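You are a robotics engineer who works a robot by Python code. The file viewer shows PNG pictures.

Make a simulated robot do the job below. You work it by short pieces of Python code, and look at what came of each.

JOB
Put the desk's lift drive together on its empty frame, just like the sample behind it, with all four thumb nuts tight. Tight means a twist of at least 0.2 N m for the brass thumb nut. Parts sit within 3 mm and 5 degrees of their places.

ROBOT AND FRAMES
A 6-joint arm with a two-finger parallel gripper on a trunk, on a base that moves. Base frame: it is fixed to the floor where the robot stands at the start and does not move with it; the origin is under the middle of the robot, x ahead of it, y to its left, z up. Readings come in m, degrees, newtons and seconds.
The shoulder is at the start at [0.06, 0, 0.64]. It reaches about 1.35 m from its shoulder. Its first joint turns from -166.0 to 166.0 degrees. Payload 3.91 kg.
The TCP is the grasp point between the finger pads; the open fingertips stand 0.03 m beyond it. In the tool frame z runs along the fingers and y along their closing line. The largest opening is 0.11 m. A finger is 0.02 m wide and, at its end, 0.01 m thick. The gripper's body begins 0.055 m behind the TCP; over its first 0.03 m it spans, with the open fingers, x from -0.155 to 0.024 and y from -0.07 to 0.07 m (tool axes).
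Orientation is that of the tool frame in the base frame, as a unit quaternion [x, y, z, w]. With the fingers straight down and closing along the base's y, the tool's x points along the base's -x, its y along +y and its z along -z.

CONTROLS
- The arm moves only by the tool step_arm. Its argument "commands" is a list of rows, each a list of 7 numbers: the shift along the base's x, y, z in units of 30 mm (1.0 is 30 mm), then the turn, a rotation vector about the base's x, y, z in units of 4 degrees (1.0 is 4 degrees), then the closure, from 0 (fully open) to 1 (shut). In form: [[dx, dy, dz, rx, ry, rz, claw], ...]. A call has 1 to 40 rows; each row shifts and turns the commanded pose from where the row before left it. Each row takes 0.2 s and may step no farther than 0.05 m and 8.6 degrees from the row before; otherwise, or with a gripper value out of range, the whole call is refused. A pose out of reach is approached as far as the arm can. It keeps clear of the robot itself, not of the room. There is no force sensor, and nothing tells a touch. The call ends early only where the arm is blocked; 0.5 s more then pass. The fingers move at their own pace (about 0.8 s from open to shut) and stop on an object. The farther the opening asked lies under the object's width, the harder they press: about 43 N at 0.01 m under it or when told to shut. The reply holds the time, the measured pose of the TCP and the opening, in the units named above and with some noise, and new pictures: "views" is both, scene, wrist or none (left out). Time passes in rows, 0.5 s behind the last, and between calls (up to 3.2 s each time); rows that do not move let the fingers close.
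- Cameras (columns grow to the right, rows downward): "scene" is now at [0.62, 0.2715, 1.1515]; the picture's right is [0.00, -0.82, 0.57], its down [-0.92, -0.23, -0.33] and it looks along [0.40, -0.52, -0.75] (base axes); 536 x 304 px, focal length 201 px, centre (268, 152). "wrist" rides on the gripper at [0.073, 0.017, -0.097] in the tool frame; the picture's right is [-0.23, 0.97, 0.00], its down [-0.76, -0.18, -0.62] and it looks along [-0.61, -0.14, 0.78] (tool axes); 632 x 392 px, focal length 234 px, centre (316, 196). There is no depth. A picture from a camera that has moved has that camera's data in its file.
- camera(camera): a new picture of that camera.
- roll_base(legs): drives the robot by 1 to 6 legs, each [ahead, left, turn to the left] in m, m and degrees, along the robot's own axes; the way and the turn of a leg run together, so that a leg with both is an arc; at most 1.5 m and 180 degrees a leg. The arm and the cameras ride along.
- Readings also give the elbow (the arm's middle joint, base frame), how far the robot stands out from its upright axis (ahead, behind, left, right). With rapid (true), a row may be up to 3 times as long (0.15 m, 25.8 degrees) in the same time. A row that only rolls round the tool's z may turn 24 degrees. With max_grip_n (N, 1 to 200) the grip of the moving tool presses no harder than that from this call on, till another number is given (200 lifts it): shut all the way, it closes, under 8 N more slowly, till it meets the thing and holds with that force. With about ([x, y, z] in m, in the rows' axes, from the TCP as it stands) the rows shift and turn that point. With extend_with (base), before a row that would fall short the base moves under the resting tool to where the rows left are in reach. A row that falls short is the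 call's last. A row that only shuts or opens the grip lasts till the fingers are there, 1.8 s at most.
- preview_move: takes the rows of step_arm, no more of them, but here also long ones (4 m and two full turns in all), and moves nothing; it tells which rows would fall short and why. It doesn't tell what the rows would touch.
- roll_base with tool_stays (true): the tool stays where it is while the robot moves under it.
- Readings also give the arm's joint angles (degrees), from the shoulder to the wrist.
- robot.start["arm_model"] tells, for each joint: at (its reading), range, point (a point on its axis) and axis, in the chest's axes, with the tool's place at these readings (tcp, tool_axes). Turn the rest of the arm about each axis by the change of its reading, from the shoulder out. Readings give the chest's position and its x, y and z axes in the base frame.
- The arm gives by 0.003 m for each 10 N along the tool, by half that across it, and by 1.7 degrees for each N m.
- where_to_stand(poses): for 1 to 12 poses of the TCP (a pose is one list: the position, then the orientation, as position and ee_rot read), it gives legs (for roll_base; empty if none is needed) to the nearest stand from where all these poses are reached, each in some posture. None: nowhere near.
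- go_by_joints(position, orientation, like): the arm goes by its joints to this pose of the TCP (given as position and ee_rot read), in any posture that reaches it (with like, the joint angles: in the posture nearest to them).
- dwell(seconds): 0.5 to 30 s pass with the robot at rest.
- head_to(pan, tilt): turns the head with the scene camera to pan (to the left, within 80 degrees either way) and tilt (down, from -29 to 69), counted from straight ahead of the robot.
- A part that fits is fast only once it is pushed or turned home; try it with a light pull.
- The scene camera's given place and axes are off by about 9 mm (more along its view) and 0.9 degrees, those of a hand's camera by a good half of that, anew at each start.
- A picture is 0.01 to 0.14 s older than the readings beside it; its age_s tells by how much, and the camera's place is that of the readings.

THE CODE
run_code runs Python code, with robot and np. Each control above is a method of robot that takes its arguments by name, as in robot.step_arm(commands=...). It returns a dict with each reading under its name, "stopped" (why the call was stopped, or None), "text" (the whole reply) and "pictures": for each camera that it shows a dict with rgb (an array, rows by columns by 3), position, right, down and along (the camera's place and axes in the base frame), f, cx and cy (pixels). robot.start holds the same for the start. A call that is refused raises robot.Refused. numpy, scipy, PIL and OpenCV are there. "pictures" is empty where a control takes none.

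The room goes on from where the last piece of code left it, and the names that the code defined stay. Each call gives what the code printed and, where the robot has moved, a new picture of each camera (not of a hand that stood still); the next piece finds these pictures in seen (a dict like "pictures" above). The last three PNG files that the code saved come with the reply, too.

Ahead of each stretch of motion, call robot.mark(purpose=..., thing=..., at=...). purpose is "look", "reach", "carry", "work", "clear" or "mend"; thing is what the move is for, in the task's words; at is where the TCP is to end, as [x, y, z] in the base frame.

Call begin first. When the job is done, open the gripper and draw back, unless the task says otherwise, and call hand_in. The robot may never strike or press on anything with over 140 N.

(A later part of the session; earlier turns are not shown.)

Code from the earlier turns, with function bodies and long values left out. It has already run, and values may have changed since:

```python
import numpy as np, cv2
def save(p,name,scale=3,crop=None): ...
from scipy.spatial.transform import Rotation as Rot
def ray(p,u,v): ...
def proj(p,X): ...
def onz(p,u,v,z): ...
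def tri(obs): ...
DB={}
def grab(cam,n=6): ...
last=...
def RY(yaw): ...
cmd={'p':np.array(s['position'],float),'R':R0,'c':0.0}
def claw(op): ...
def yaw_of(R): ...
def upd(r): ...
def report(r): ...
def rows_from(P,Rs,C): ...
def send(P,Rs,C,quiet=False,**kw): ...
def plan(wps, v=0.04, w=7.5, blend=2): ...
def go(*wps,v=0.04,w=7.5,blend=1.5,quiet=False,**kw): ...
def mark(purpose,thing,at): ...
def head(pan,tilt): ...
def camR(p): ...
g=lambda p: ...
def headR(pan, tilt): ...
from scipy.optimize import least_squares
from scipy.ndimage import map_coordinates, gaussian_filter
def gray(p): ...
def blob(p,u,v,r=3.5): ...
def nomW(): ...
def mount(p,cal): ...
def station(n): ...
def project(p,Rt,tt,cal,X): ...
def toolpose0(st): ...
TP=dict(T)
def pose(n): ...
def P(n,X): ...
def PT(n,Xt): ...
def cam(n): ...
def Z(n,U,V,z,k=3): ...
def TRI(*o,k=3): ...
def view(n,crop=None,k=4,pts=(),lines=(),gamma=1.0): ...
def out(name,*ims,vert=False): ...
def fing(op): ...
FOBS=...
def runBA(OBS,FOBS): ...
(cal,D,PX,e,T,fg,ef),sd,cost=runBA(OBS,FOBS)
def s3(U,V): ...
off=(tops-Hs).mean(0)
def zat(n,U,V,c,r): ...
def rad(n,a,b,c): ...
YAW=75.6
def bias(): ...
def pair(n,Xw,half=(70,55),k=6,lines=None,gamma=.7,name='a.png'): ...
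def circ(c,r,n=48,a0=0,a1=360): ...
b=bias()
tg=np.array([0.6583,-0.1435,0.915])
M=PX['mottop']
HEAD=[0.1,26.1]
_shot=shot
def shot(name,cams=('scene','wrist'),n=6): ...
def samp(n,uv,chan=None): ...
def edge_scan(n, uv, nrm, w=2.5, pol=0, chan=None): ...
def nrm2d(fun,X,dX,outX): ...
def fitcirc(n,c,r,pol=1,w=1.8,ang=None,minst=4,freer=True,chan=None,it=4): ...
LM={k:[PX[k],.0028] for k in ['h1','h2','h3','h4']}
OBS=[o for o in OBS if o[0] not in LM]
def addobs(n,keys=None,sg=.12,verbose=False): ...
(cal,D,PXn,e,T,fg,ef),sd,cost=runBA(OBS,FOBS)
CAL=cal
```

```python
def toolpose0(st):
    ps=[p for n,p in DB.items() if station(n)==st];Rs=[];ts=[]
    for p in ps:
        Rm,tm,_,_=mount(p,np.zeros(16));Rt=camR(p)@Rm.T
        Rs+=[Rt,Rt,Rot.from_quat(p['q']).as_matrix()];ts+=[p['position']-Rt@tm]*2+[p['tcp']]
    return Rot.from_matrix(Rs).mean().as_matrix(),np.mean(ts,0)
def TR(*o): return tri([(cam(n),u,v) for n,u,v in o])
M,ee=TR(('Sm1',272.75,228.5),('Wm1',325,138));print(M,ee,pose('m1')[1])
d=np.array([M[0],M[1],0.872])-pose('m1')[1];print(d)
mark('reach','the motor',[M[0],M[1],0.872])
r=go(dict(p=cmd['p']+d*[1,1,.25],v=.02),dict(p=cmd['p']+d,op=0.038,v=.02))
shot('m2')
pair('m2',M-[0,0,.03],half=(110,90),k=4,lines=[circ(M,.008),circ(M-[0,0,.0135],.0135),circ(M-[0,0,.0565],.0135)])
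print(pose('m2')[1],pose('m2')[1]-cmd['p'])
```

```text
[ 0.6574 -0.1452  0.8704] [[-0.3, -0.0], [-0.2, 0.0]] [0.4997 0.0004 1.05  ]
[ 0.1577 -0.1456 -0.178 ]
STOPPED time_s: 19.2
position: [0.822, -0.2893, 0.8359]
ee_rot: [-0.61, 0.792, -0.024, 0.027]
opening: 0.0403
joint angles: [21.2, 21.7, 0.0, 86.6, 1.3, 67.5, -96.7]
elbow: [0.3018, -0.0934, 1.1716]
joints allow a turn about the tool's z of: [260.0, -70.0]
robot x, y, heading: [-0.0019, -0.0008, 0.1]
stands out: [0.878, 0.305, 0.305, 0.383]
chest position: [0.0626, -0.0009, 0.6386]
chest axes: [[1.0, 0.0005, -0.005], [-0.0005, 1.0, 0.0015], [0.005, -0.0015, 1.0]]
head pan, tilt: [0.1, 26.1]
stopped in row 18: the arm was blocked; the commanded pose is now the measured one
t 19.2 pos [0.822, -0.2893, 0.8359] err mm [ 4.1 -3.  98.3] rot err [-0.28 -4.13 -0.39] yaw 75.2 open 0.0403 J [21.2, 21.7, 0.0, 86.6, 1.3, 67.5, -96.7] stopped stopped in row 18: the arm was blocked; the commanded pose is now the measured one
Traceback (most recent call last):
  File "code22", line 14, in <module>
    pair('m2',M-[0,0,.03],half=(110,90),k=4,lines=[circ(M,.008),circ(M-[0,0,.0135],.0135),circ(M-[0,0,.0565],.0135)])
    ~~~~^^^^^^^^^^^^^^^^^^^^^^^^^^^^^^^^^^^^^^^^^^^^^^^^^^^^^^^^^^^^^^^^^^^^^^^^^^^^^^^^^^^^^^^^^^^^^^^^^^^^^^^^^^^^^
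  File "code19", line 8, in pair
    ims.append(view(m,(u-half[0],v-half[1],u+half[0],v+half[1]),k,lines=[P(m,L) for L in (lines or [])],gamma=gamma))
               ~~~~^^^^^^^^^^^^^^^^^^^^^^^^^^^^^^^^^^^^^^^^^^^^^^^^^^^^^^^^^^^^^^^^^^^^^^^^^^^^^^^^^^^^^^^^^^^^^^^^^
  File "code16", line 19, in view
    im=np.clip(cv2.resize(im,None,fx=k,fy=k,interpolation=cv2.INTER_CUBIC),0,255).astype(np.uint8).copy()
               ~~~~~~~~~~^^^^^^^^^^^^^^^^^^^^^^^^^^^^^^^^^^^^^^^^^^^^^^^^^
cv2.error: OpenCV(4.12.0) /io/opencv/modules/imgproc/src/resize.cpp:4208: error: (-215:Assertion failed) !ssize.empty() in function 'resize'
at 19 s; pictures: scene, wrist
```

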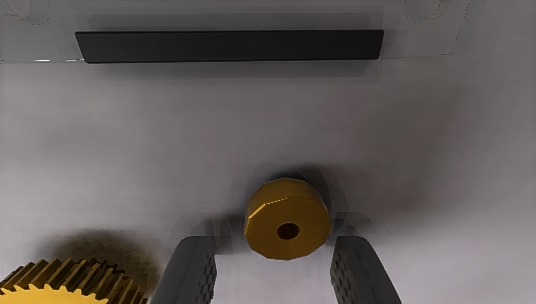

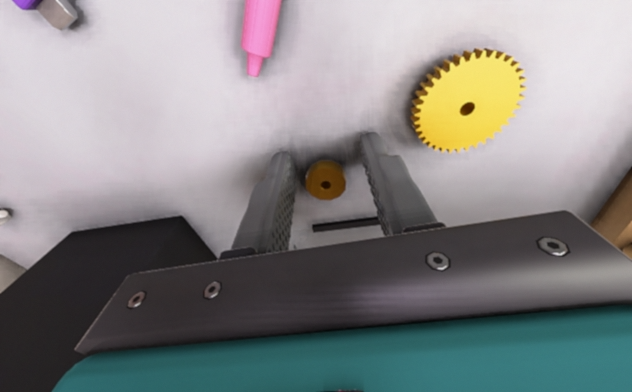

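```python
def station(n):
    assert n[0] in 'SW' and n in DB, n
    return {'2b':'2b'}.get(n[1:], n[1] if n[1] in '0123' and len(n)<=3 else n[1:])
def tp(st): return pose('W'+st)
_send=send
def send(P_,Rs,C,quiet=False,zmin=0.826,**kw):
    A=np.array(P_);assert A[:,2].min()>=zmin and A[:,0].min()>.42 and A[:,0].max()<1.03 and np.abs(A[:,1]).max()<.55,('out of range',A.min(0),A.max(0))
    r=_send(P_,Rs,C,quiet=quiet,**kw)
    if r['stopped']:
        cmd['p']=np.array(r['position'],float);cmd['R']=Rot.from_quat(r['ee_rot']);raise RuntimeError('stopped')
    return r
def nudge(d,lim=.006):
    d=np.asarray(d,float);assert np.linalg.norm(d[:2])<lim,('correction too large',d);return cmd['p']+d
Rt,tt=tp('m2');cmd['p']=tt.copy();cmd['R']=Rot.from_matrix(Rt);print(tt,last)
print('nutB',TR(('Sm2',288.5,231),('Wm2',325.5,185)),'was',PX['nutB'])
print('yellow',onz(cam('Wm2'),467,108.5,.8145),'was',PX['yellow'])
print('pink tip',onz(cam('Wm2'),255,74,.804),onz(cam('W2'),308/3,288/3,.804))
print('cover bar',onz(cam('Sm2'),86,63,.803),onz(cam('Sm2'),379,59,.803),'was',onz(cam('S3c'),970/3,527/3,.803),onz(cam('S3c'),1322/3,511/3,.803))
print('tips',[(tt+Rt@np.array([sx*.01,sy*.025,.0313])).round(4) for sx in(-1,1) for sy in(-1,1)])
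out('a.png',view('Sm2',None,3,gamma=.55))
```

```text
[ 0.8213 -0.289   0.8377] {'position': [0.822, -0.2893, 0.8359], 'ee_rot': [-0.61, 0.792, -0.024, 0.027], 'opening': 0.0403, 'head pan, tilt': [0.1, 26.1], 'joint angles': [21.2, 21.7, 0.0, 86.6, 1.3, 67.5, -96.7], 'time_s': 19.2}
nutB (array([ 0.8312, -0.2744,  0.8109]), [[0.6, 0.1], [0.3, -0.1]]) was [ 0.8376 -0.2815  0.8101]
yellow [ 0.7508 -0.2882  0.8145] was [ 0.7503 -0.2888  0.8142]
pink tip [ 0.8345 -0.3456  0.804 ] [ 0.8341 -0.347   0.804 ]
cover bar [ 0.7988 -0.2189  0.803 ] [ 0.8631 -0.2355  0.803 ] was [ 0.7972 -0.2177  0.803 ] [ 0.8622 -0.2344  0.803 ]
tips [array([ 0.85  , -0.286 ,  0.8082]), array([ 0.8018, -0.2732,  0.805 ]), array([ 0.8449, -0.3053,  0.808 ]), array([ 0.7967, -0.2925,  0.8048])]
at 19 s; pictures: a.png
```

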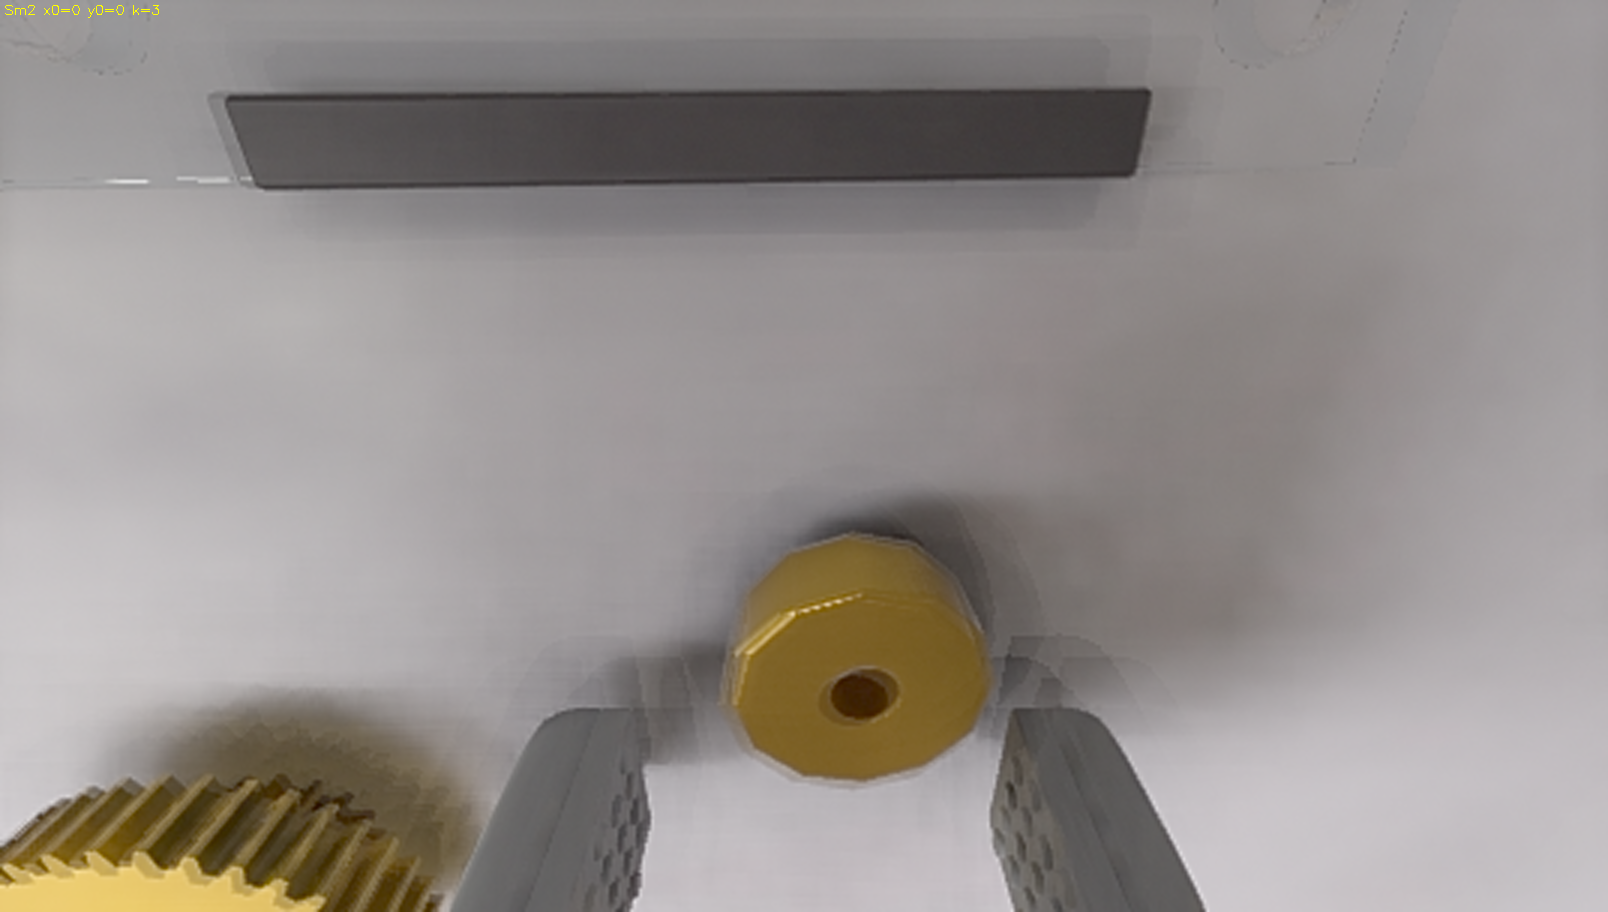

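```python
def grab(cam_,n=6,verbose=False):
    ps=[robot.camera(camera=cam_)['pictures'][cam_] for i in range(n+1)]
    A=[cv2.GaussianBlur(q['rgb'].astype(np.float32),(0,0),1.2) for q in ps]
    d=[float(np.percentile(np.abs(a/a.mean((0,1))-A[-1]/A[-1].mean((0,1))).mean(2),99.5)) for a in A]
    ref=np.median(d[n//2:-1]) if n>2 else d[-2];keep=[i for i in range(1,n+1) if d[i]<1.5*ref+1e-4]
    if verbose or len(keep)<n: print(cam_,np.round(d,3),keep,[q['position'].round(4).tolist() for q in (ps[0],ps[-1])])
    p=dict(ps[-1]); a=np.mean([ps[i]['rgb'].astype(np.float32) for i in keep],0)
    p['img']=a; p['rgb']=np.clip(a+0.5,0,255).astype(np.uint8); p['cam']=cam_
    return p
q=grab('scene',4,True);q=grab('wrist',4,True)
mark('mend','the hand, off the table and back to the motor',[M[0],M[1],0.912])
r=go(dict(p=cmd['p']+[0,0,.03],v=.02),dict(p=[0.79,-0.26,0.915],yaw=YAW),dict(p=[M[0],M[1],0.915],op=0.042),v=0.035)
q=grab('scene',4,True)
shot('m3')
print(tp('m3')[1],tp('m3')[1]-cmd['p'])
pair('m3',M-[0,0,.02],half=(110,90),k=4,lines=[circ(M,.008),circ(M-[0,0,.0135],.0135),circ(M-[0,0,.0555],.0135)])
```

```text
scene [0.008 0.008 0.008 0.008 0.   ] [1, 2, 3, 4] [[0.835, -0.2287, 0.8651], [0.835, -0.2287, 0.8651]]
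wrist [0.011 0.01  0.018 0.01  0.   ] [1, 2, 3, 4] [[0.7792, -0.3539, 0.9333], [0.7792, -0.3539, 0.9333]]
t 22.0 pos [0.6552, -0.146, 0.9158] err mm [-2.2 -0.8  0.8] rot err [0.09 0.07 0.18] yaw 75.8 open 0.0426 J [13.8, 2.5, 0.0, 103.5, 0.0, 73.9, -89.5] stopped None
scene [0.006 0.006 0.006 0.006 0.   ] [1, 2, 3, 4] [[0.6711, -0.0863, 0.9426], [0.6711, -0.0863, 0.9426]]
[ 0.6556 -0.1463  0.916 ] [-0.0018 -0.001   0.001 ]
at 22 s; pictures: scene, wrist, a.png
```

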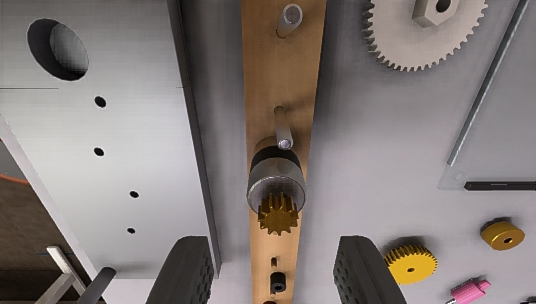

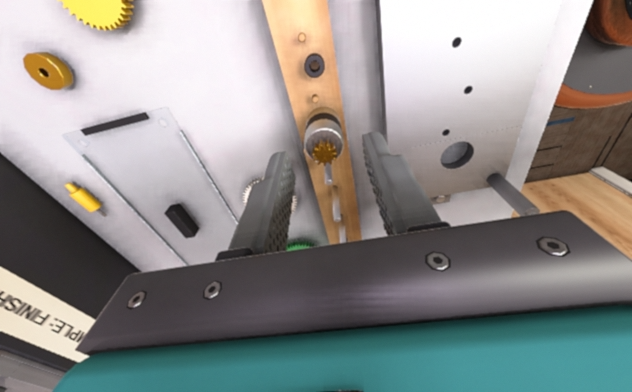

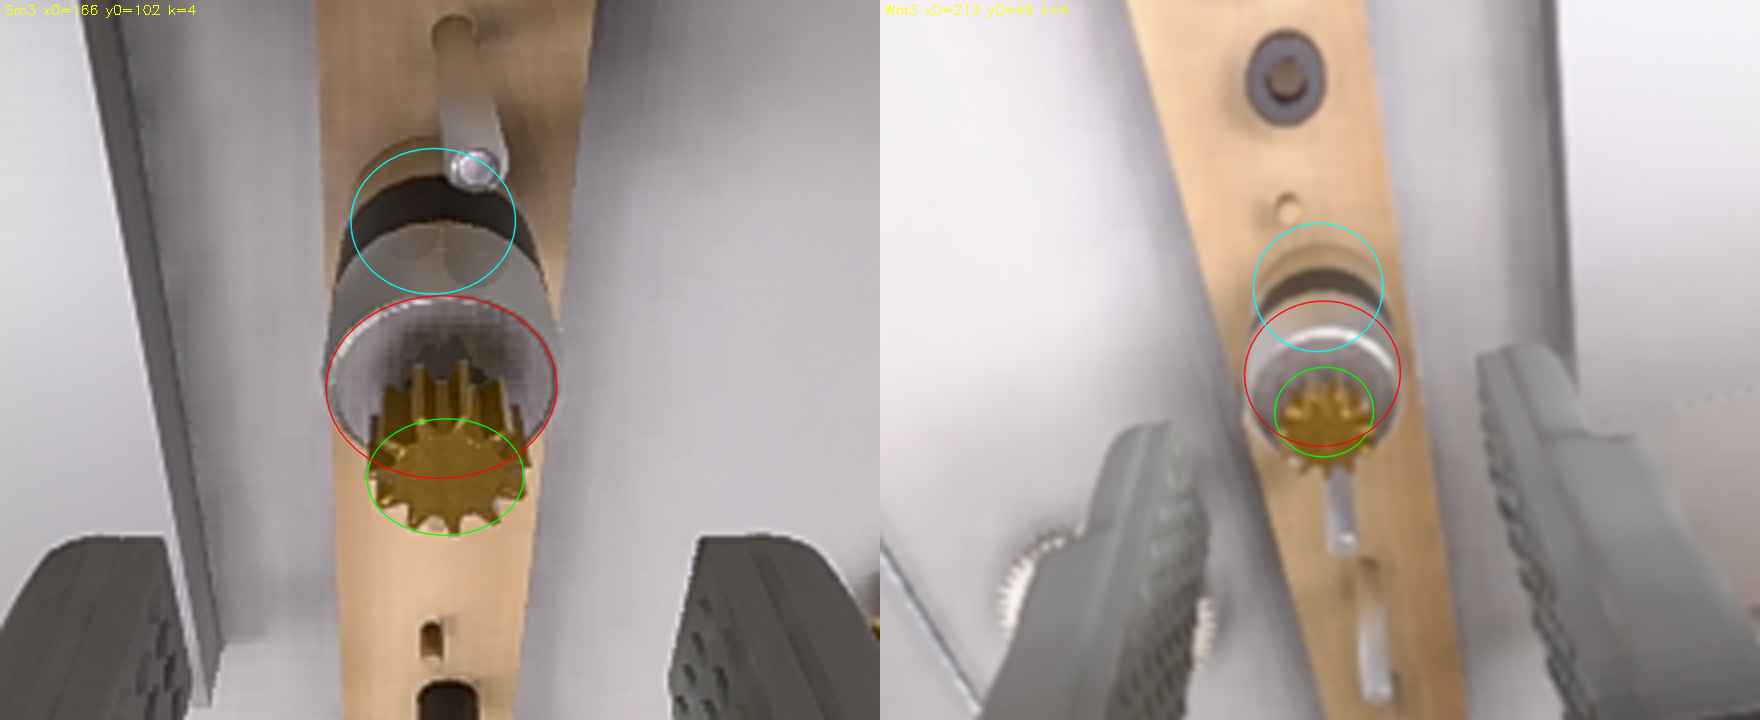

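```python
def locate(st,keys=None,verbose=True,keep=True):
    R0_,t0=toolpose0(st);TP[st]=(R0_,t0);obs=[]
    for n in ['S'+st,'W'+st]:
        if n not in DB: continue
        for k in keys or LM:
            c,r_=LM[k][:2]
            if (c-cam(n)['position'])@cam(n)['along']<0.02: continue
            f_=fitcirc(n,c,r_,pol=1,w=3.0,it=5)
            if f_ and f_['frac']>.8 and f_['rms']<.2 and abs(f_['r']-r_)<.0007 and np.linalg.norm(f_['c']-c)<.004: obs.append((k,n,*f_['uv'],.2))
    def f(x):
        R=Rot.from_rotvec(x[3:]*1e-3).as_matrix()@R0_;t=t0+x[:3]*1e-3
        return np.r_[np.ravel([(project(DB[n],R,t,CAL,LM[k][0])-[u,v])/sg for k,n,u,v,sg in obs]),x/[.5,.5,.5,1.5,1.5,1.5]]
    s_=least_squares(f,np.zeros(6),loss='soft_l1');x=s_.x
    TP[st]=(Rot.from_rotvec(x[3:]*1e-3).as_matrix()@R0_,t0+x[:3]*1e-3)
    if verbose: print('locate',st,'shift',x.round(2),'res px',{n[0]+k:(e_*.2).round(2).tolist() for (k,n,*_),e_ in zip(obs,s_.fun[:-6].reshape(-1,2))})
    if keep:
        global OBS
        OBS=[o for o in OBS if not(o[1][1:]==st and o[0] in LM)]+obs
    return TP[st]
locate('m3');print(tp('m3')[1]-cmd['p'])
def fitstack(names,c,rings,fun=P,w=3,it=5,tilt=False,freer=True):
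    # rings: (dz, r, pol, side) ; arcs facing the camera (side=+1), away (-1), whole (0)
    c=np.array(c,float);dr=0;ax=np.zeros(2)
    for k in range(it):
        D_=[]
        for n in names:
            o=cam(n)['position'];a0=np.degrees(np.arctan2(o[1]-c[1],o[0]-c[0]))
            for dz,r_,pol,side,half in rings:
                a=np.radians(a0+(180 if side<0 else 0)+np.linspace(-half,half,19));E=np.c_[np.cos(a),np.sin(a),0*a];Tn=np.c_[-np.sin(a),np.cos(a),0*a]
                uv,nn=nrm2d(lambda X:P(n,X),c+[0,0,dz]+(r_+dr)*E,Tn,E);q,st=edge_scan(n,uv,nn,w if k<2 else 1.5,pol);ok=st>3
                D_.append((n,dz,r_,E[ok],q[ok],nn[ok]))
        f=lambda x:np.concatenate([((P(n,c+x[:3]*1e-3+[0,0,dz]+(r_+dr+x[3]*1e-3)*E)-q)*nn).sum(1) for n,dz,r_,E,q,nn in D_]+[x*[.01,.01,.05,.05 if freer else 100]])
        s_=least_squares(f,np.zeros(4),loss='cauchy',f_scale=.3);c=c+s_.x[:3]*1e-3;dr+=s_.x[3]*1e-3
    return c,dr,np.sqrt(np.median(s_.fun**2))
for st in ['m1','m3']:
    n1,n2='S'+st,'W'+st
    for dz,pol in [(0.0135,-1),(0,1)]:
        print(st,dz,fitstack([n1,n2],[M[0],M[1]+.001,0.832+dz],[(0,.014,pol,1,50)],w=4))
```

```text
locate m3 shift [ 0.05 -0.12  0.17 -1.1   0.24 -0.37] res px {'Sh1': [-0.09, -0.02], 'Sh2': [-0.07, 0.02], 'Sh3': [-0.1, 0.09], 'Sh4': [-0.04, 0.03], 'Smhole': [0.11, -0.13], 'Wh1': [-0.03, -0.07], 'Wh2': [-0.13, -0.08], 'Wh3': [-0.11, -0.02], 'Wmhole': [0.03, -0.01]}
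[-0.0018 -0.0012  0.0012]
m1 0.0135 (array([ 0.6584, -0.1426,  0.8457]), np.float64(-0.00015338870192232258), np.float64(0.08423400090270125))
m1 0 (array([ 0.6584, -0.1424,  0.832 ]), np.float64(-0.00028383999198804306), np.float64(0.050162102673227835))
m3 0.0135 (array([ 0.6584, -0.1426,  0.8458]), np.float64(-0.0001608115351760074), np.float64(0.0741888725260037))
m3 0 (array([ 0.6584, -0.1424,  0.8327]), np.float64(-0.00014190214758965584), np.float64(0.06310812712359228))
at 22 s; pictures: none, as the robot has not moved
```

```python
M=np.array([0.6584,-0.1425,0.872]);d=M-tp('m3')[1];print(d);nudge(d)
mark('reach','the motor',M)
r=go(dict(p=cmd['p']+d*[1,1,.25],v=.02),dict(p=cmd['p']+d,op=0.037,v=.02))
shot('m4');locate('m4');print(tp('m4')[1],tp('m4')[1]-cmd['p'],tp('m4')[1]-M)
out('a.png',view('Sm4',None,2,gamma=.6),view('Wm4',(216,60,416,280),3))
```

```text
[ 0.0027  0.0039 -0.0442]
t 23.3 pos [0.6589, -0.1404, 0.872] err mm [-1.3  0.9  1.2] rot err [0.2  0.3  0.02] yaw 75.6 open 0.0376 J [13.3, 3.7, 0.0, 106.8, 0.1, 69.5, -89.1] stopped None
wrist [0.015 0.006 0.022 0.015 0.037 0.006 0.   ] [1, 2, 3, 5, 6] [[0.6254, -0.2072, 0.9691], [0.6254, -0.2072, 0.9691]]
locate m4 shift [-0.2  -0.52 -0.14 -0.91 -0.05  0.14] res px {'Sh1': [-0.14, -0.0], 'Sh2': [-0.07, -0.02], 'Sh3': [-0.13, 0.04], 'Sh4': [-0.06, -0.03], 'Wh1': [-0.15, -0.11], 'Wh2': [-0.16, -0.18], 'Wh3': [-0.2, -0.04], 'Wmhole': [-0.11, -0.26]}
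[ 0.6593 -0.1414  0.8724] [-0.0009 -0.0001  0.0015] [0.0009 0.0011 0.0004]
at 23 s; pictures: scene, wrist, a.png
```

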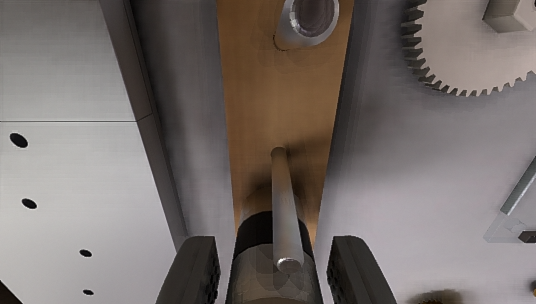

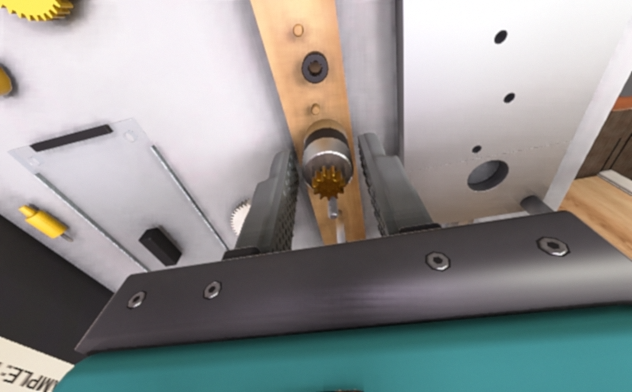

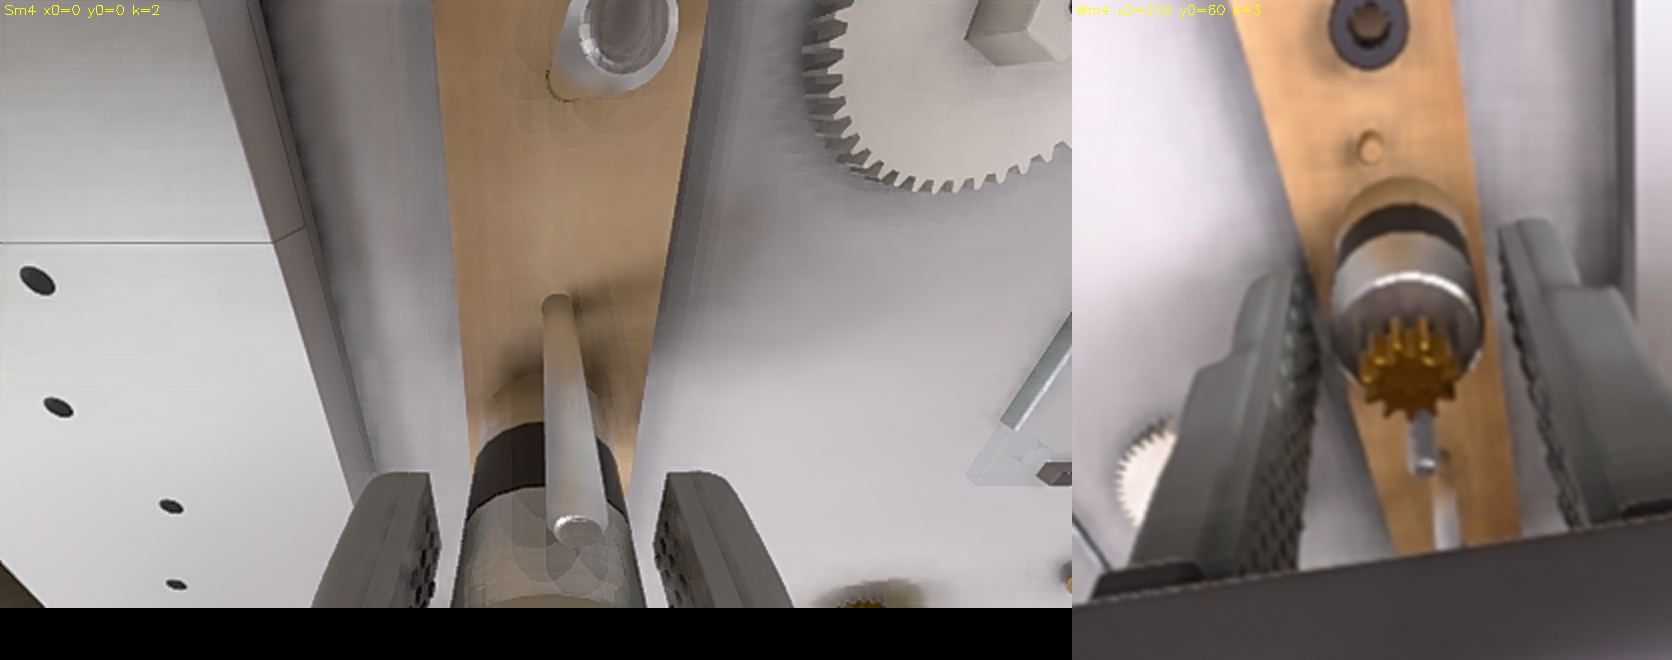

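```python
def grip(op=None,c=None,**kw):
    c=claw(op) if c is None else c
    return send([cmd['p'].copy()],[cmd['R']],[c],**kw)
r=grip(op=0.014)
assert 0.022<r['opening']<0.030
H=LM['mhole'][0];tg=np.array([H[0]+.0009,H[1]+.0011,0.8765]);b=tp('m4')[1]-cmd['p']
mark('carry','the motor',[tg[0],tg[1],0.858])
p0=cmd['p'].copy()
r=go(dict(p=p0+[0,0,.034],v=.02),dict(p=tg-b+[0,0,.024],v=.03),dict(p=tg-b,v=.015))
shot('m5');locate('m5',['h1','h2','h3','h4']);print(tp('m5')[1],tp('m5')[1]-cmd['p'],tp('m5')[1]-tg)
out('a.png',view('Sm5',(168,130,368,304),4,gamma=.6),view('Wm5',(250,70,400,220),5))
```

```text
t 23.9 pos [0.6589, -0.1406, 0.8724] err mm [-1.3  0.7  1.6] rot err [0.2  0.3  0.02] yaw 75.6 open 0.0267 J [13.4, 3.7, 0.0, 106.7, 0.1, 69.7, -89.1] stopped None
t 26.4 pos [0.5634, -0.0552, 0.8757] err mm [-1.3 -0.3  0.7] rot err [0.2  0.3  0.02] yaw 75.6 open 0.0267 J [6.4, -6.6, 0.0, 117.5, 0.1, 69.3, -82.1] stopped None
wrist [0.017 0.007 0.008 0.01  0.006 0.019 0.   ] [1, 2, 3, 4, 6] [[0.5287, -0.1208, 0.9724], [0.5287, -0.1208, 0.9724]]
locate m5 shift [-0.22 -0.09  0.25 -0.09  0.09  0.11] res px {'Wh1': [0.05, 0.13], 'Wh2': [-0.03, -0.1]}
[ 0.5633 -0.0552  0.8761] [-0.0014 -0.0003  0.0011] [-0.0005 -0.0002 -0.0004]
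at 26 s; pictures: scene, wrist, a.png
```

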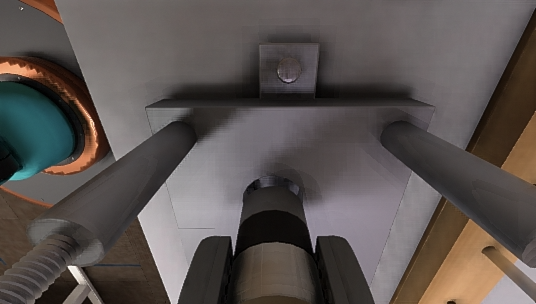

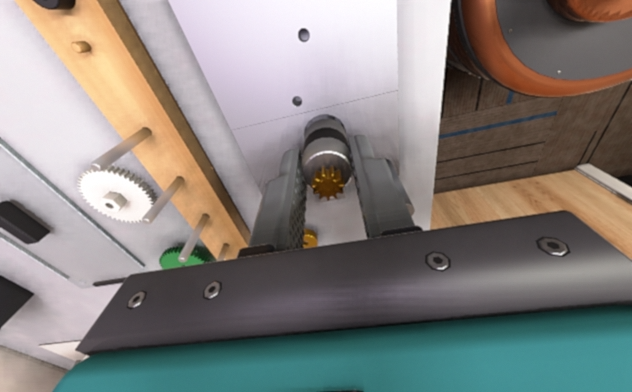

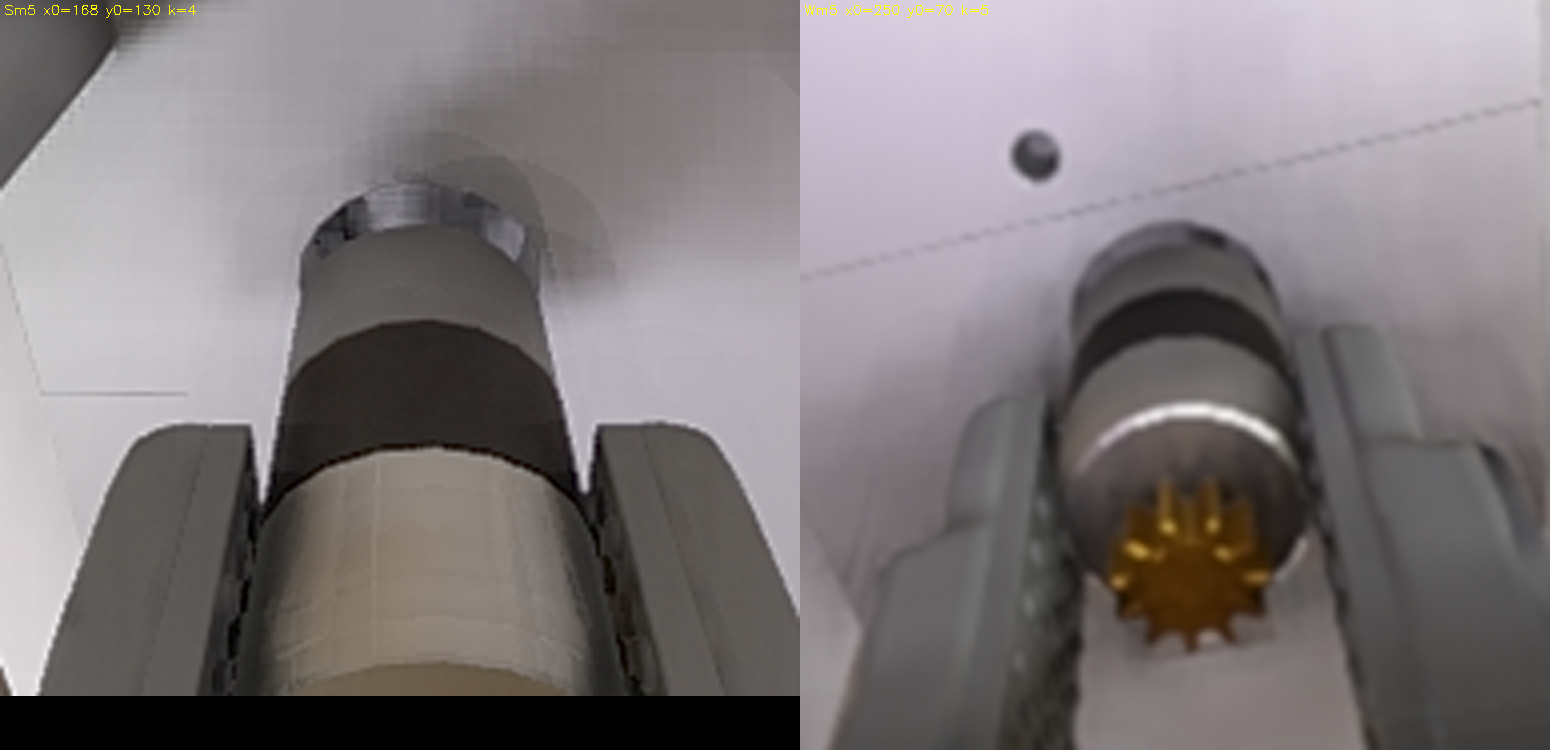

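```python
t=tp('m5')[1];ns=['Sm5','Wm5']
for nm,z,r_,pol in [('band top',t[2]-.0267,.01385,-1),('band bot',t[2]-.040,.01385,1),('bottom',t[2]-.0572,.0136,0)]:
    print(nm,fitstack(ns,[H[0],H[1],z],[(0,r_,pol,1,45)],w=2.5,freer=False))
print('hole',fitstack(ns,H,[(0,.0143,1,1,55)],w=2,freer=False),H)
pair('m5',H+[0,0,.012],half=(50,50),k=8,lines=[circ(H,.0143),circ([H[0],H[1],t[2]-.0572],.0137),circ([H[0],H[1],t[2]-.040],.01385)])
```

```text
band top (array([ 0.5628, -0.0564,  0.8495]), np.float64(9.700268919372731e-09), np.float64(0.08467544919073688))
band bot (array([ 0.5627, -0.0562,  0.8359]), np.float64(-1.447974721676746e-07), np.float64(0.06255448327134644))
bottom (array([ 0.5627, -0.0563,  0.8208]), np.float64(8.027578675685794e-08), np.float64(0.1069173828565862))
hole (array([ 0.5629, -0.0561,  0.814 ]), np.float64(1.3882881929102536e-07), np.float64(0.11597851183278164)) [ 0.5629 -0.056   0.8141]
at 26 s; pictures: a.png
```

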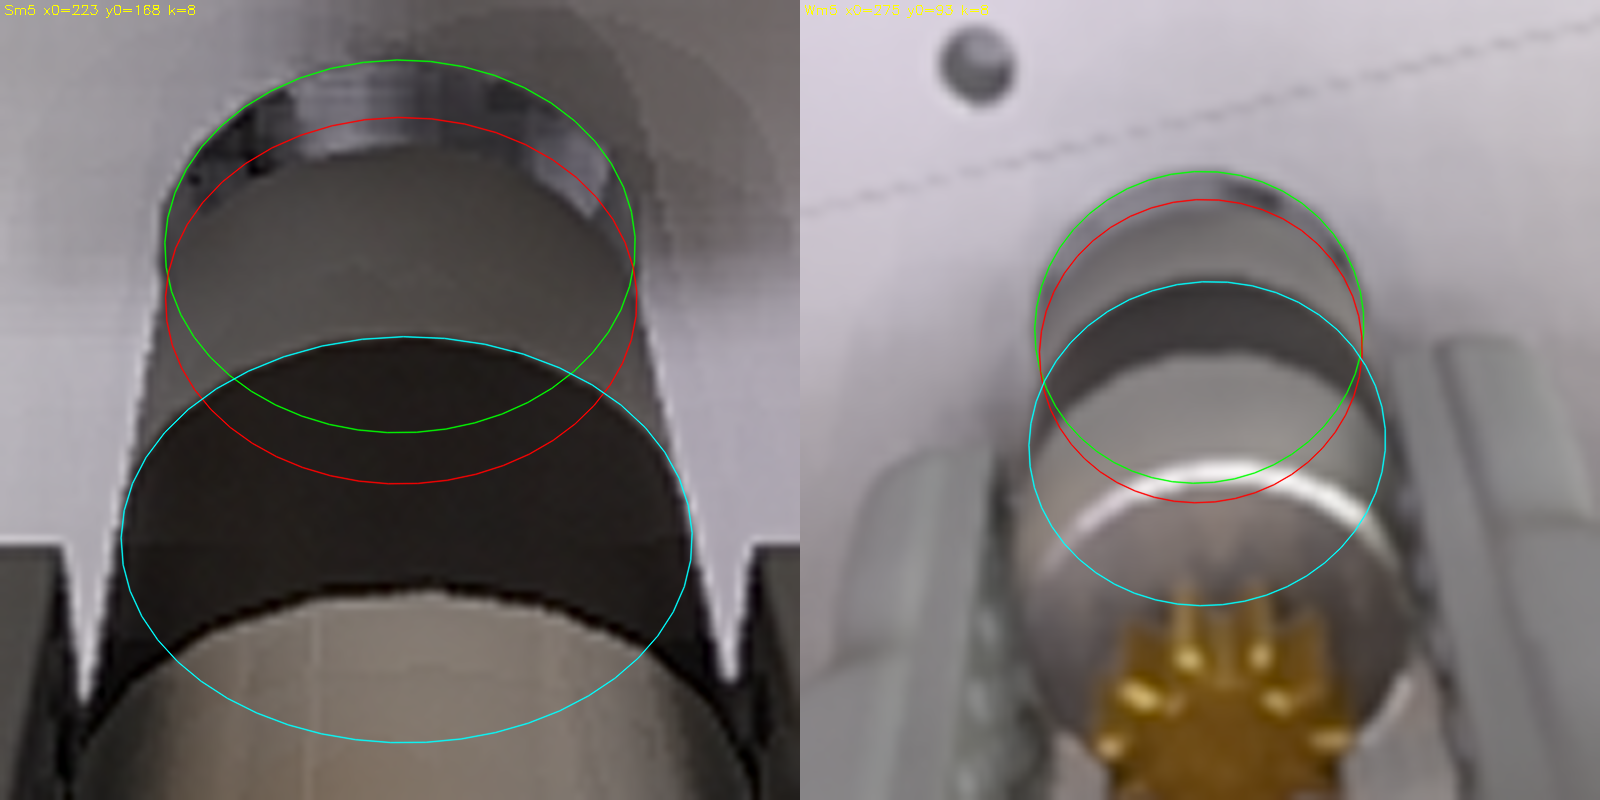

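```python
def tilt(st): return Rot.from_matrix(tp(st)[0]@RY(YAW).as_matrix().T).as_rotvec(degrees=True).round(2)
print([tilt(s_) for s_ in ['m1','m3','m4','m5']])
mark('work','the motor, pressed into its hole',[0.5634,-0.055,0.8578])
p0=cmd['p']+[.0002,.0002,0]
r=go(dict(p=p0-[0,0,.0183],v=.005),blend=1)
r=go(dict(p=p0-[0,0,.0183+.006],v=.003),blend=1)
shot('m6');locate('m6',['h1','h2','h3','h4']);t=tp('m6')[1];print(t,t-cmd['p'])
print(fitstack(['Sm6','Wm6'],[H[0],H[1],t[2]-.040],[(0,.01385,1,1,45)],w=2.5,freer=False))
out('a.png',view('Sm6',(168,130,368,304),4,gamma=.6),view('Wm6',(250,70,400,220),5))
```

```text
[array([ 0.14,  0.11, -0.19]), array([-0.  ,  0.14,  0.05]), array([0.12, 0.28, 0.04]), array([0.12, 0.27, 0.06])]
t 27.6 pos [0.563, -0.0544, 0.8579] err mm [-1.9  0.3  1.2] rot err [0.2  0.3  0.02] yaw 75.6 open 0.0267 J [6.3, -6.2, 0.0, 118.9, 0.1, 67.4, -82.0] stopped None
t 28.3 pos [0.5629, -0.0543, 0.8578] err mm [-2.   0.4  7.1] rot err [0.09 0.07 0.02] yaw 75.6 open 0.0267 J [6.3, -6.1, 0.0, 118.9, 0.1, 67.2, -82.0] stopped None
wrist [0.014 0.013 0.014 0.014 0.036 0.007 0.   ] [1, 2, 3, 5, 6] [[0.5281, -0.1215, 0.9558], [0.5281, -0.1215, 0.9558]]
locate m6 shift [-0.14  0.1   0.3  -0.02  0.03  0.2 ] res px {'Wh1': [0.07, 0.12], 'Wh2': [-0.05, -0.08]}
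[ 0.5631 -0.0548  0.8591] [-0.0018 -0.0002  0.0084]
(array([ 0.5626, -0.0559,  0.8188]), np.float64(-6.233321079490327e-08), np.float64(0.05310940060445725))
at 28 s; pictures: scene, wrist, a.png
```

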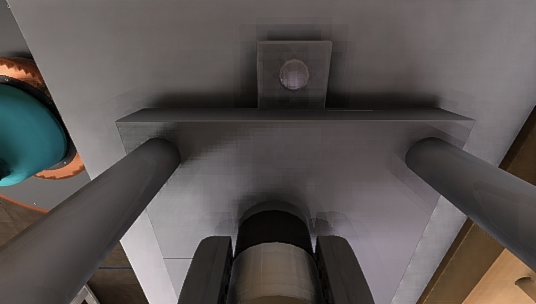

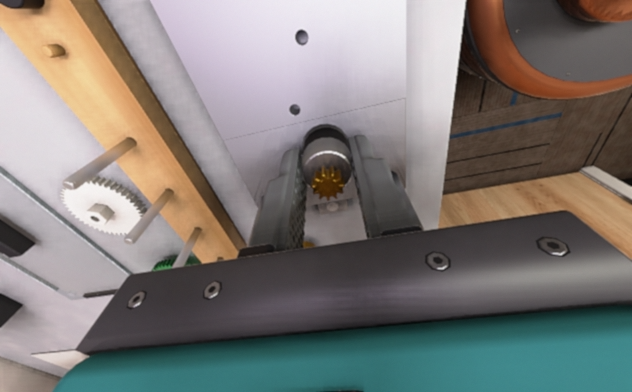

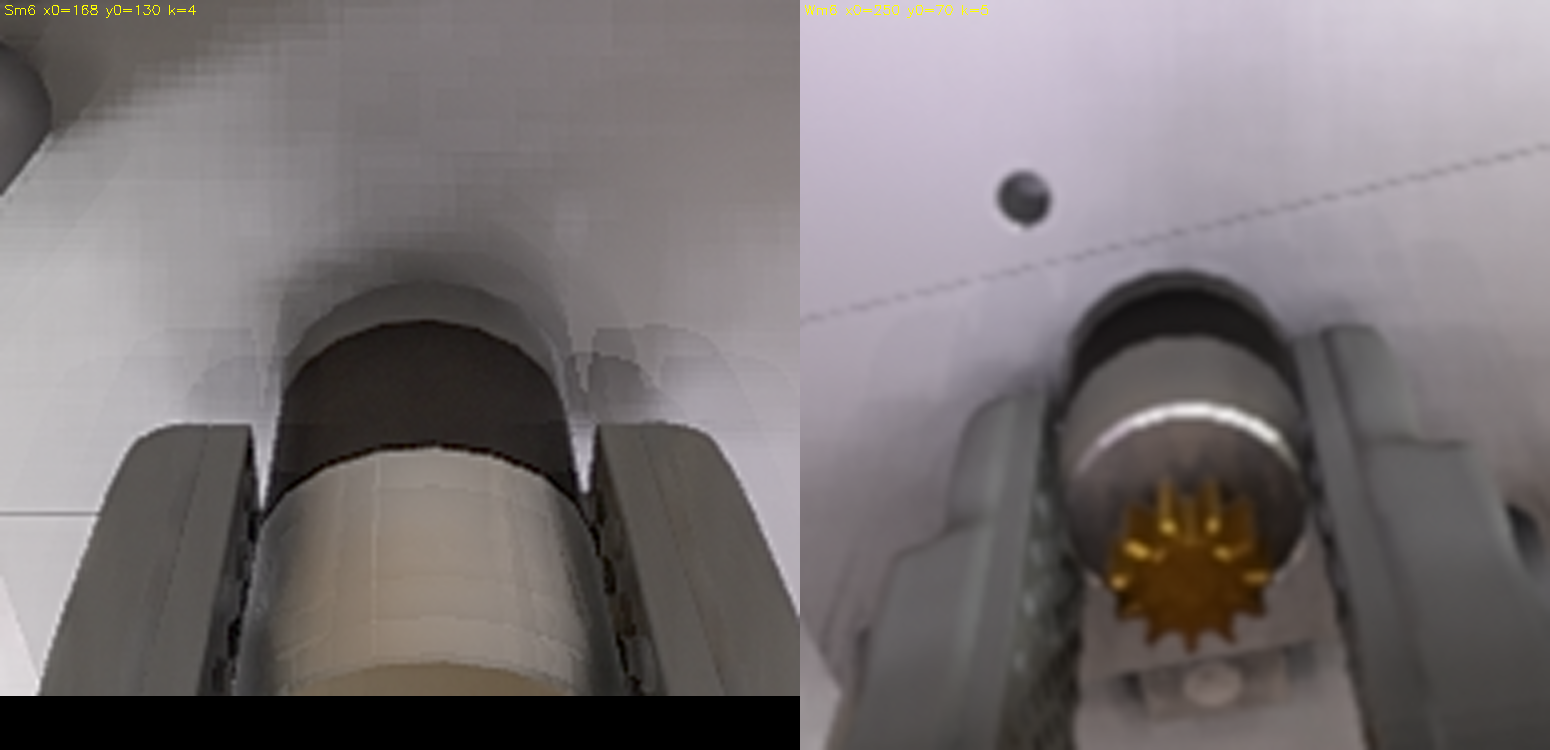

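```python
print('rim',fitstack(['Sm6','Wm6'],H,[(0,.0141,1,1,45)],w=1.5,freer=False))
zs=tp('m6')[1][2]-.0011   # command height at which the motor just touches
r=go(dict(p=[p0[0],p0[1],zs-.012],v=.004),blend=1)
shot('m7');locate('m7',['h1','h2']);t=tp('m7')[1];print(t)
print(fitstack(['Sm7','Wm7'],[H[0],H[1],t[2]-.040],[(0,.01385,1,1,45)],w=2.5,freer=False))
r=go(dict(p=[p0[0],p0[1],zs+.002],v=.007),blend=1)
shot('m8');locate('m8',['h1','h2']);t=tp('m8')[1];print(t)
print(fitstack(['Sm8','Wm8'],[H[0],H[1],t[2]-.040],[(0,.01385,1,1,45)],w=2.5,freer=False))
out('a.png',view('Sm7',(200,170,340,270),6,gamma=.6),view('Sm8',(200,170,340,270),6,gamma=.6))
```

```text
rim (array([ 0.563 , -0.0561,  0.8137]), np.float64(1.4481045451608017e-07), np.float64(0.11448731733501284))
t 29.1 pos [0.5632, -0.0543, 0.8578] err mm [-1.7  0.4 11.8] rot err [0.13 0.39 0.02] yaw 75.6 open 0.0267 J [6.3, -5.9, 0.0, 118.8, 0.0, 67.4, -82.0] stopped None
locate m7 shift [-0.04 -0.49  0.16 -0.17 -0.    0.15] res px {'Wh1': [0.03, 0.07], 'Wh2': [-0.03, -0.07]}
[ 0.5634 -0.0549  0.8591]
(array([ 0.5628, -0.0559,  0.8188]), np.float64(-8.995067974274676e-08), np.float64(0.07918916343042152))
t 30.2 pos [0.5639, -0.0541, 0.8603] err mm [-1.   0.6  0.3] rot err [0.2  0.3  0.11] yaw 75.7 open 0.0267 J [6.3, -6.2, 0.0, 118.7, 0.1, 67.7, -82.0] stopped None
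locate m8 shift [-0.36 -0.4   0.29 -0.18  0.09  0.01] res px {'Wh1': [0.02, 0.13], 'Wh2': [-0.01, -0.12]}
[ 0.5636 -0.0546  0.8616]
(array([ 0.563 , -0.0556,  0.8214]), np.float64(-1.6728586467858752e-07), np.float64(0.051292921174051403))
at 30 s; pictures: scene, wrist, a.png
```

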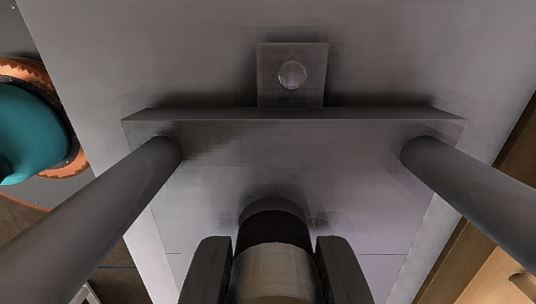

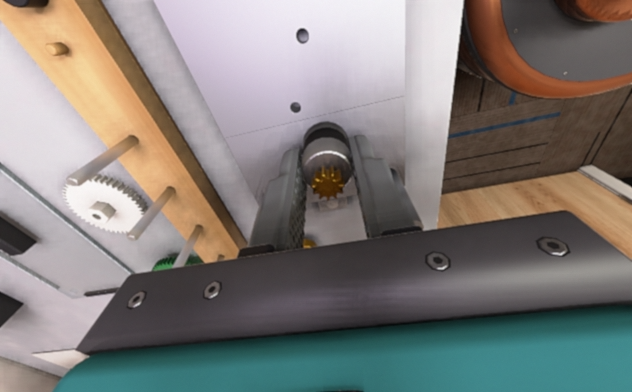

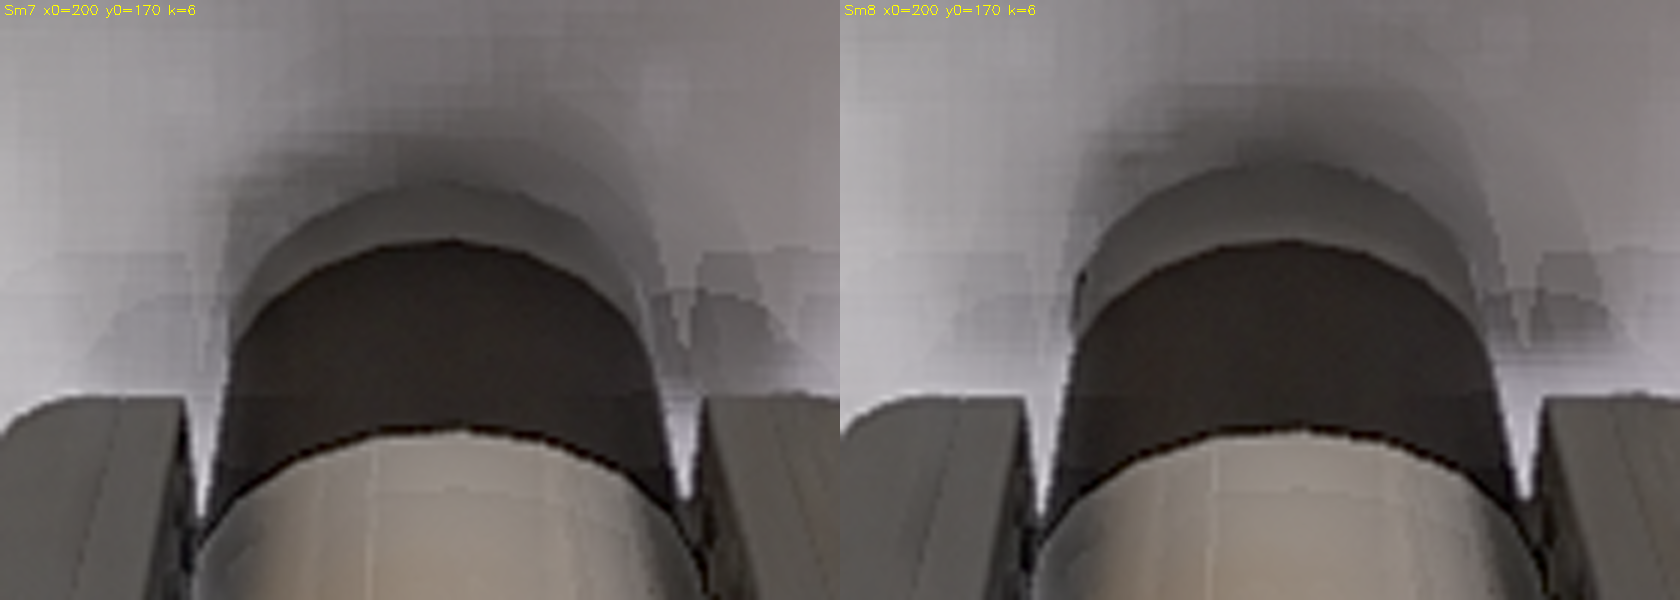

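```python
Ms=PX['mhole']+off
def zprofile(n,c,r_,z0,z1,da=0):
    o=cam(n)['position'];a0=np.arctan2(o[1]-c[1],o[0]-c[0]);zs_=np.arange(z0,z1,.0001);acc=0
    for a in a0+np.radians(da+np.linspace(-25,25,21)):
        X=np.c_[np.full_like(zs_,c[0]+r_*np.cos(a)),np.full_like(zs_,c[1]+r_*np.sin(a)),zs_];acc=acc+samp(n,P(n,X))/21
    return zs_,acc
from scipy.ndimage import gaussian_filter1d as gf
from scipy.signal import find_peaks
def zedges(n,c,r_,z0,z1,h=.25):
    z,a=zprofile(n,c,r_,z0,z1);g_=gf(a,2,order=1);i,_=find_peaks(np.abs(g_),height=h);return [(round(z[j],4),round(g_[j],2)) for j in i]
print(zedges('S3',Ms,.01385,.94,.995))
print(zedges('Sm7',[.5628,-.0559],.01385,.81,.84,.1));print(zedges('Sm6',[.5626,-.0559],.01385,.81,.84,.1))
u,v=P('S3',[Ms[0],Ms[1],.962])
out('a.png',np.rot90(view('S3',(u-35,v-32,u+55,v+32),12,gamma=.5)).copy())
```

```text
[(np.float64(0.9458), np.float32(-3.96)), (np.float64(0.9488), np.float32(0.91)), (np.float64(0.9499), np.float32(-4.02)), (np.float64(0.9509), np.float32(0.5)), (np.float64(0.9621), np.float32(-0.26)), (np.float64(0.9635), np.float32(7.55)), (np.float64(0.966), np.float32(0.48)), (np.float64(0.9674), np.float32(0.59)), (np.float64(0.9701), np.float32(0.9)), (np.float64(0.9715), np.float32(1.11)), (np.float64(0.9727), np.float32(0.6)), (np.float64(0.9747), np.float32(2.75)), (np.float64(0.9754), np.float32(-7.71)), (np.float64(0.976), np.float32(8.96)), (np.float64(0.9771), np.float32(-12.49)), (np.float64(0.9783), np.float32(0.73)), (np.float64(0.9814), np.float32(0.53)), (np.float64(0.9821), np.float32(-7.59)), (np.float64(0.9833), np.float32(0.51)), (np.float64(0.9862), np.float32(0.31)), (np.float64(0.9872), np.float32(0.31)), (np.float64(0.9879), np.float32(-0.49)), (np.float64(0.989), np.float32(8.78)), (np.float64(0.9905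), np.float32(-0.84)), (np.float64(0.991), np.float32(1.71)), (np.float64(0.9916), np.float32(-1.55)), (np.float64(0.9936), np.float32(-0.92)), (np.float64(0.9946), np.float32(-0.32))]
[(np.float64(0.8108), np.float32(-0.22)), (np.float64(0.8135), np.float32(-0.79)), (np.float64(0.8148), np.float32(0.14)), (np.float64(0.816), np.float32(0.18)), (np.float64(0.8177), np.float32(0.31)), (np.float64(0.8188), np.float32(-2.97)), (np.float64(0.8198), np.float32(0.22)), (np.float64(0.8215), np.float32(0.11)), (np.float64(0.8224), np.float32(0.1)), (np.float64(0.8318), np.float32(-0.78)), (np.float64(0.8326), np.float32(11.46)), (np.float64(0.8334), np.float32(-0.32)), (np.float64(0.8348), np.float32(0.28)), (np.float64(0.8357), np.float32(-0.7)), (np.float64(0.8363), np.float32(0.2)), (np.float64(0.8369), np.float32(0.11)), (np.float64(0.8374), np.float32(0.12)), (np.float64(0.8391), np.float32(-0.15))]
[(np.float64(0.8105), np.float32(-0.26)), (np.float64(0.8135), np.float32(-0.87)), (np.float64(0.8148), np.float32(0.12)), (np.float64(0.8159), np.float32(0.19)), (np.float64(0.8178), np.float32(0.31)), (np.float64(0.8188), np.float32(-2.92)), (np.float64(0.8198), np.float32(0.23)), (np.float64(0.8216), np.float32(0.1)), (np.float64(0.8227), np.float32(0.1)), (np.float64(0.8318), np.float32(-0.82)), (np.float64(0.8326), np.float32(11.48)), (np.float64(0.8334), np.float32(-0.3)), (np.float64(0.8341), np.float32(0.23)), (np.float64(0.8349), np.float32(0.25)), (np.float64(0.8357), np.float32(-0.72)), (np.float64(0.8363), np.float32(0.21)), (np.float64(0.8373), np.float32(0.19)), (np.float64(0.8391), np.float32(-0.15))]
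at 30 s; pictures: a.png
```

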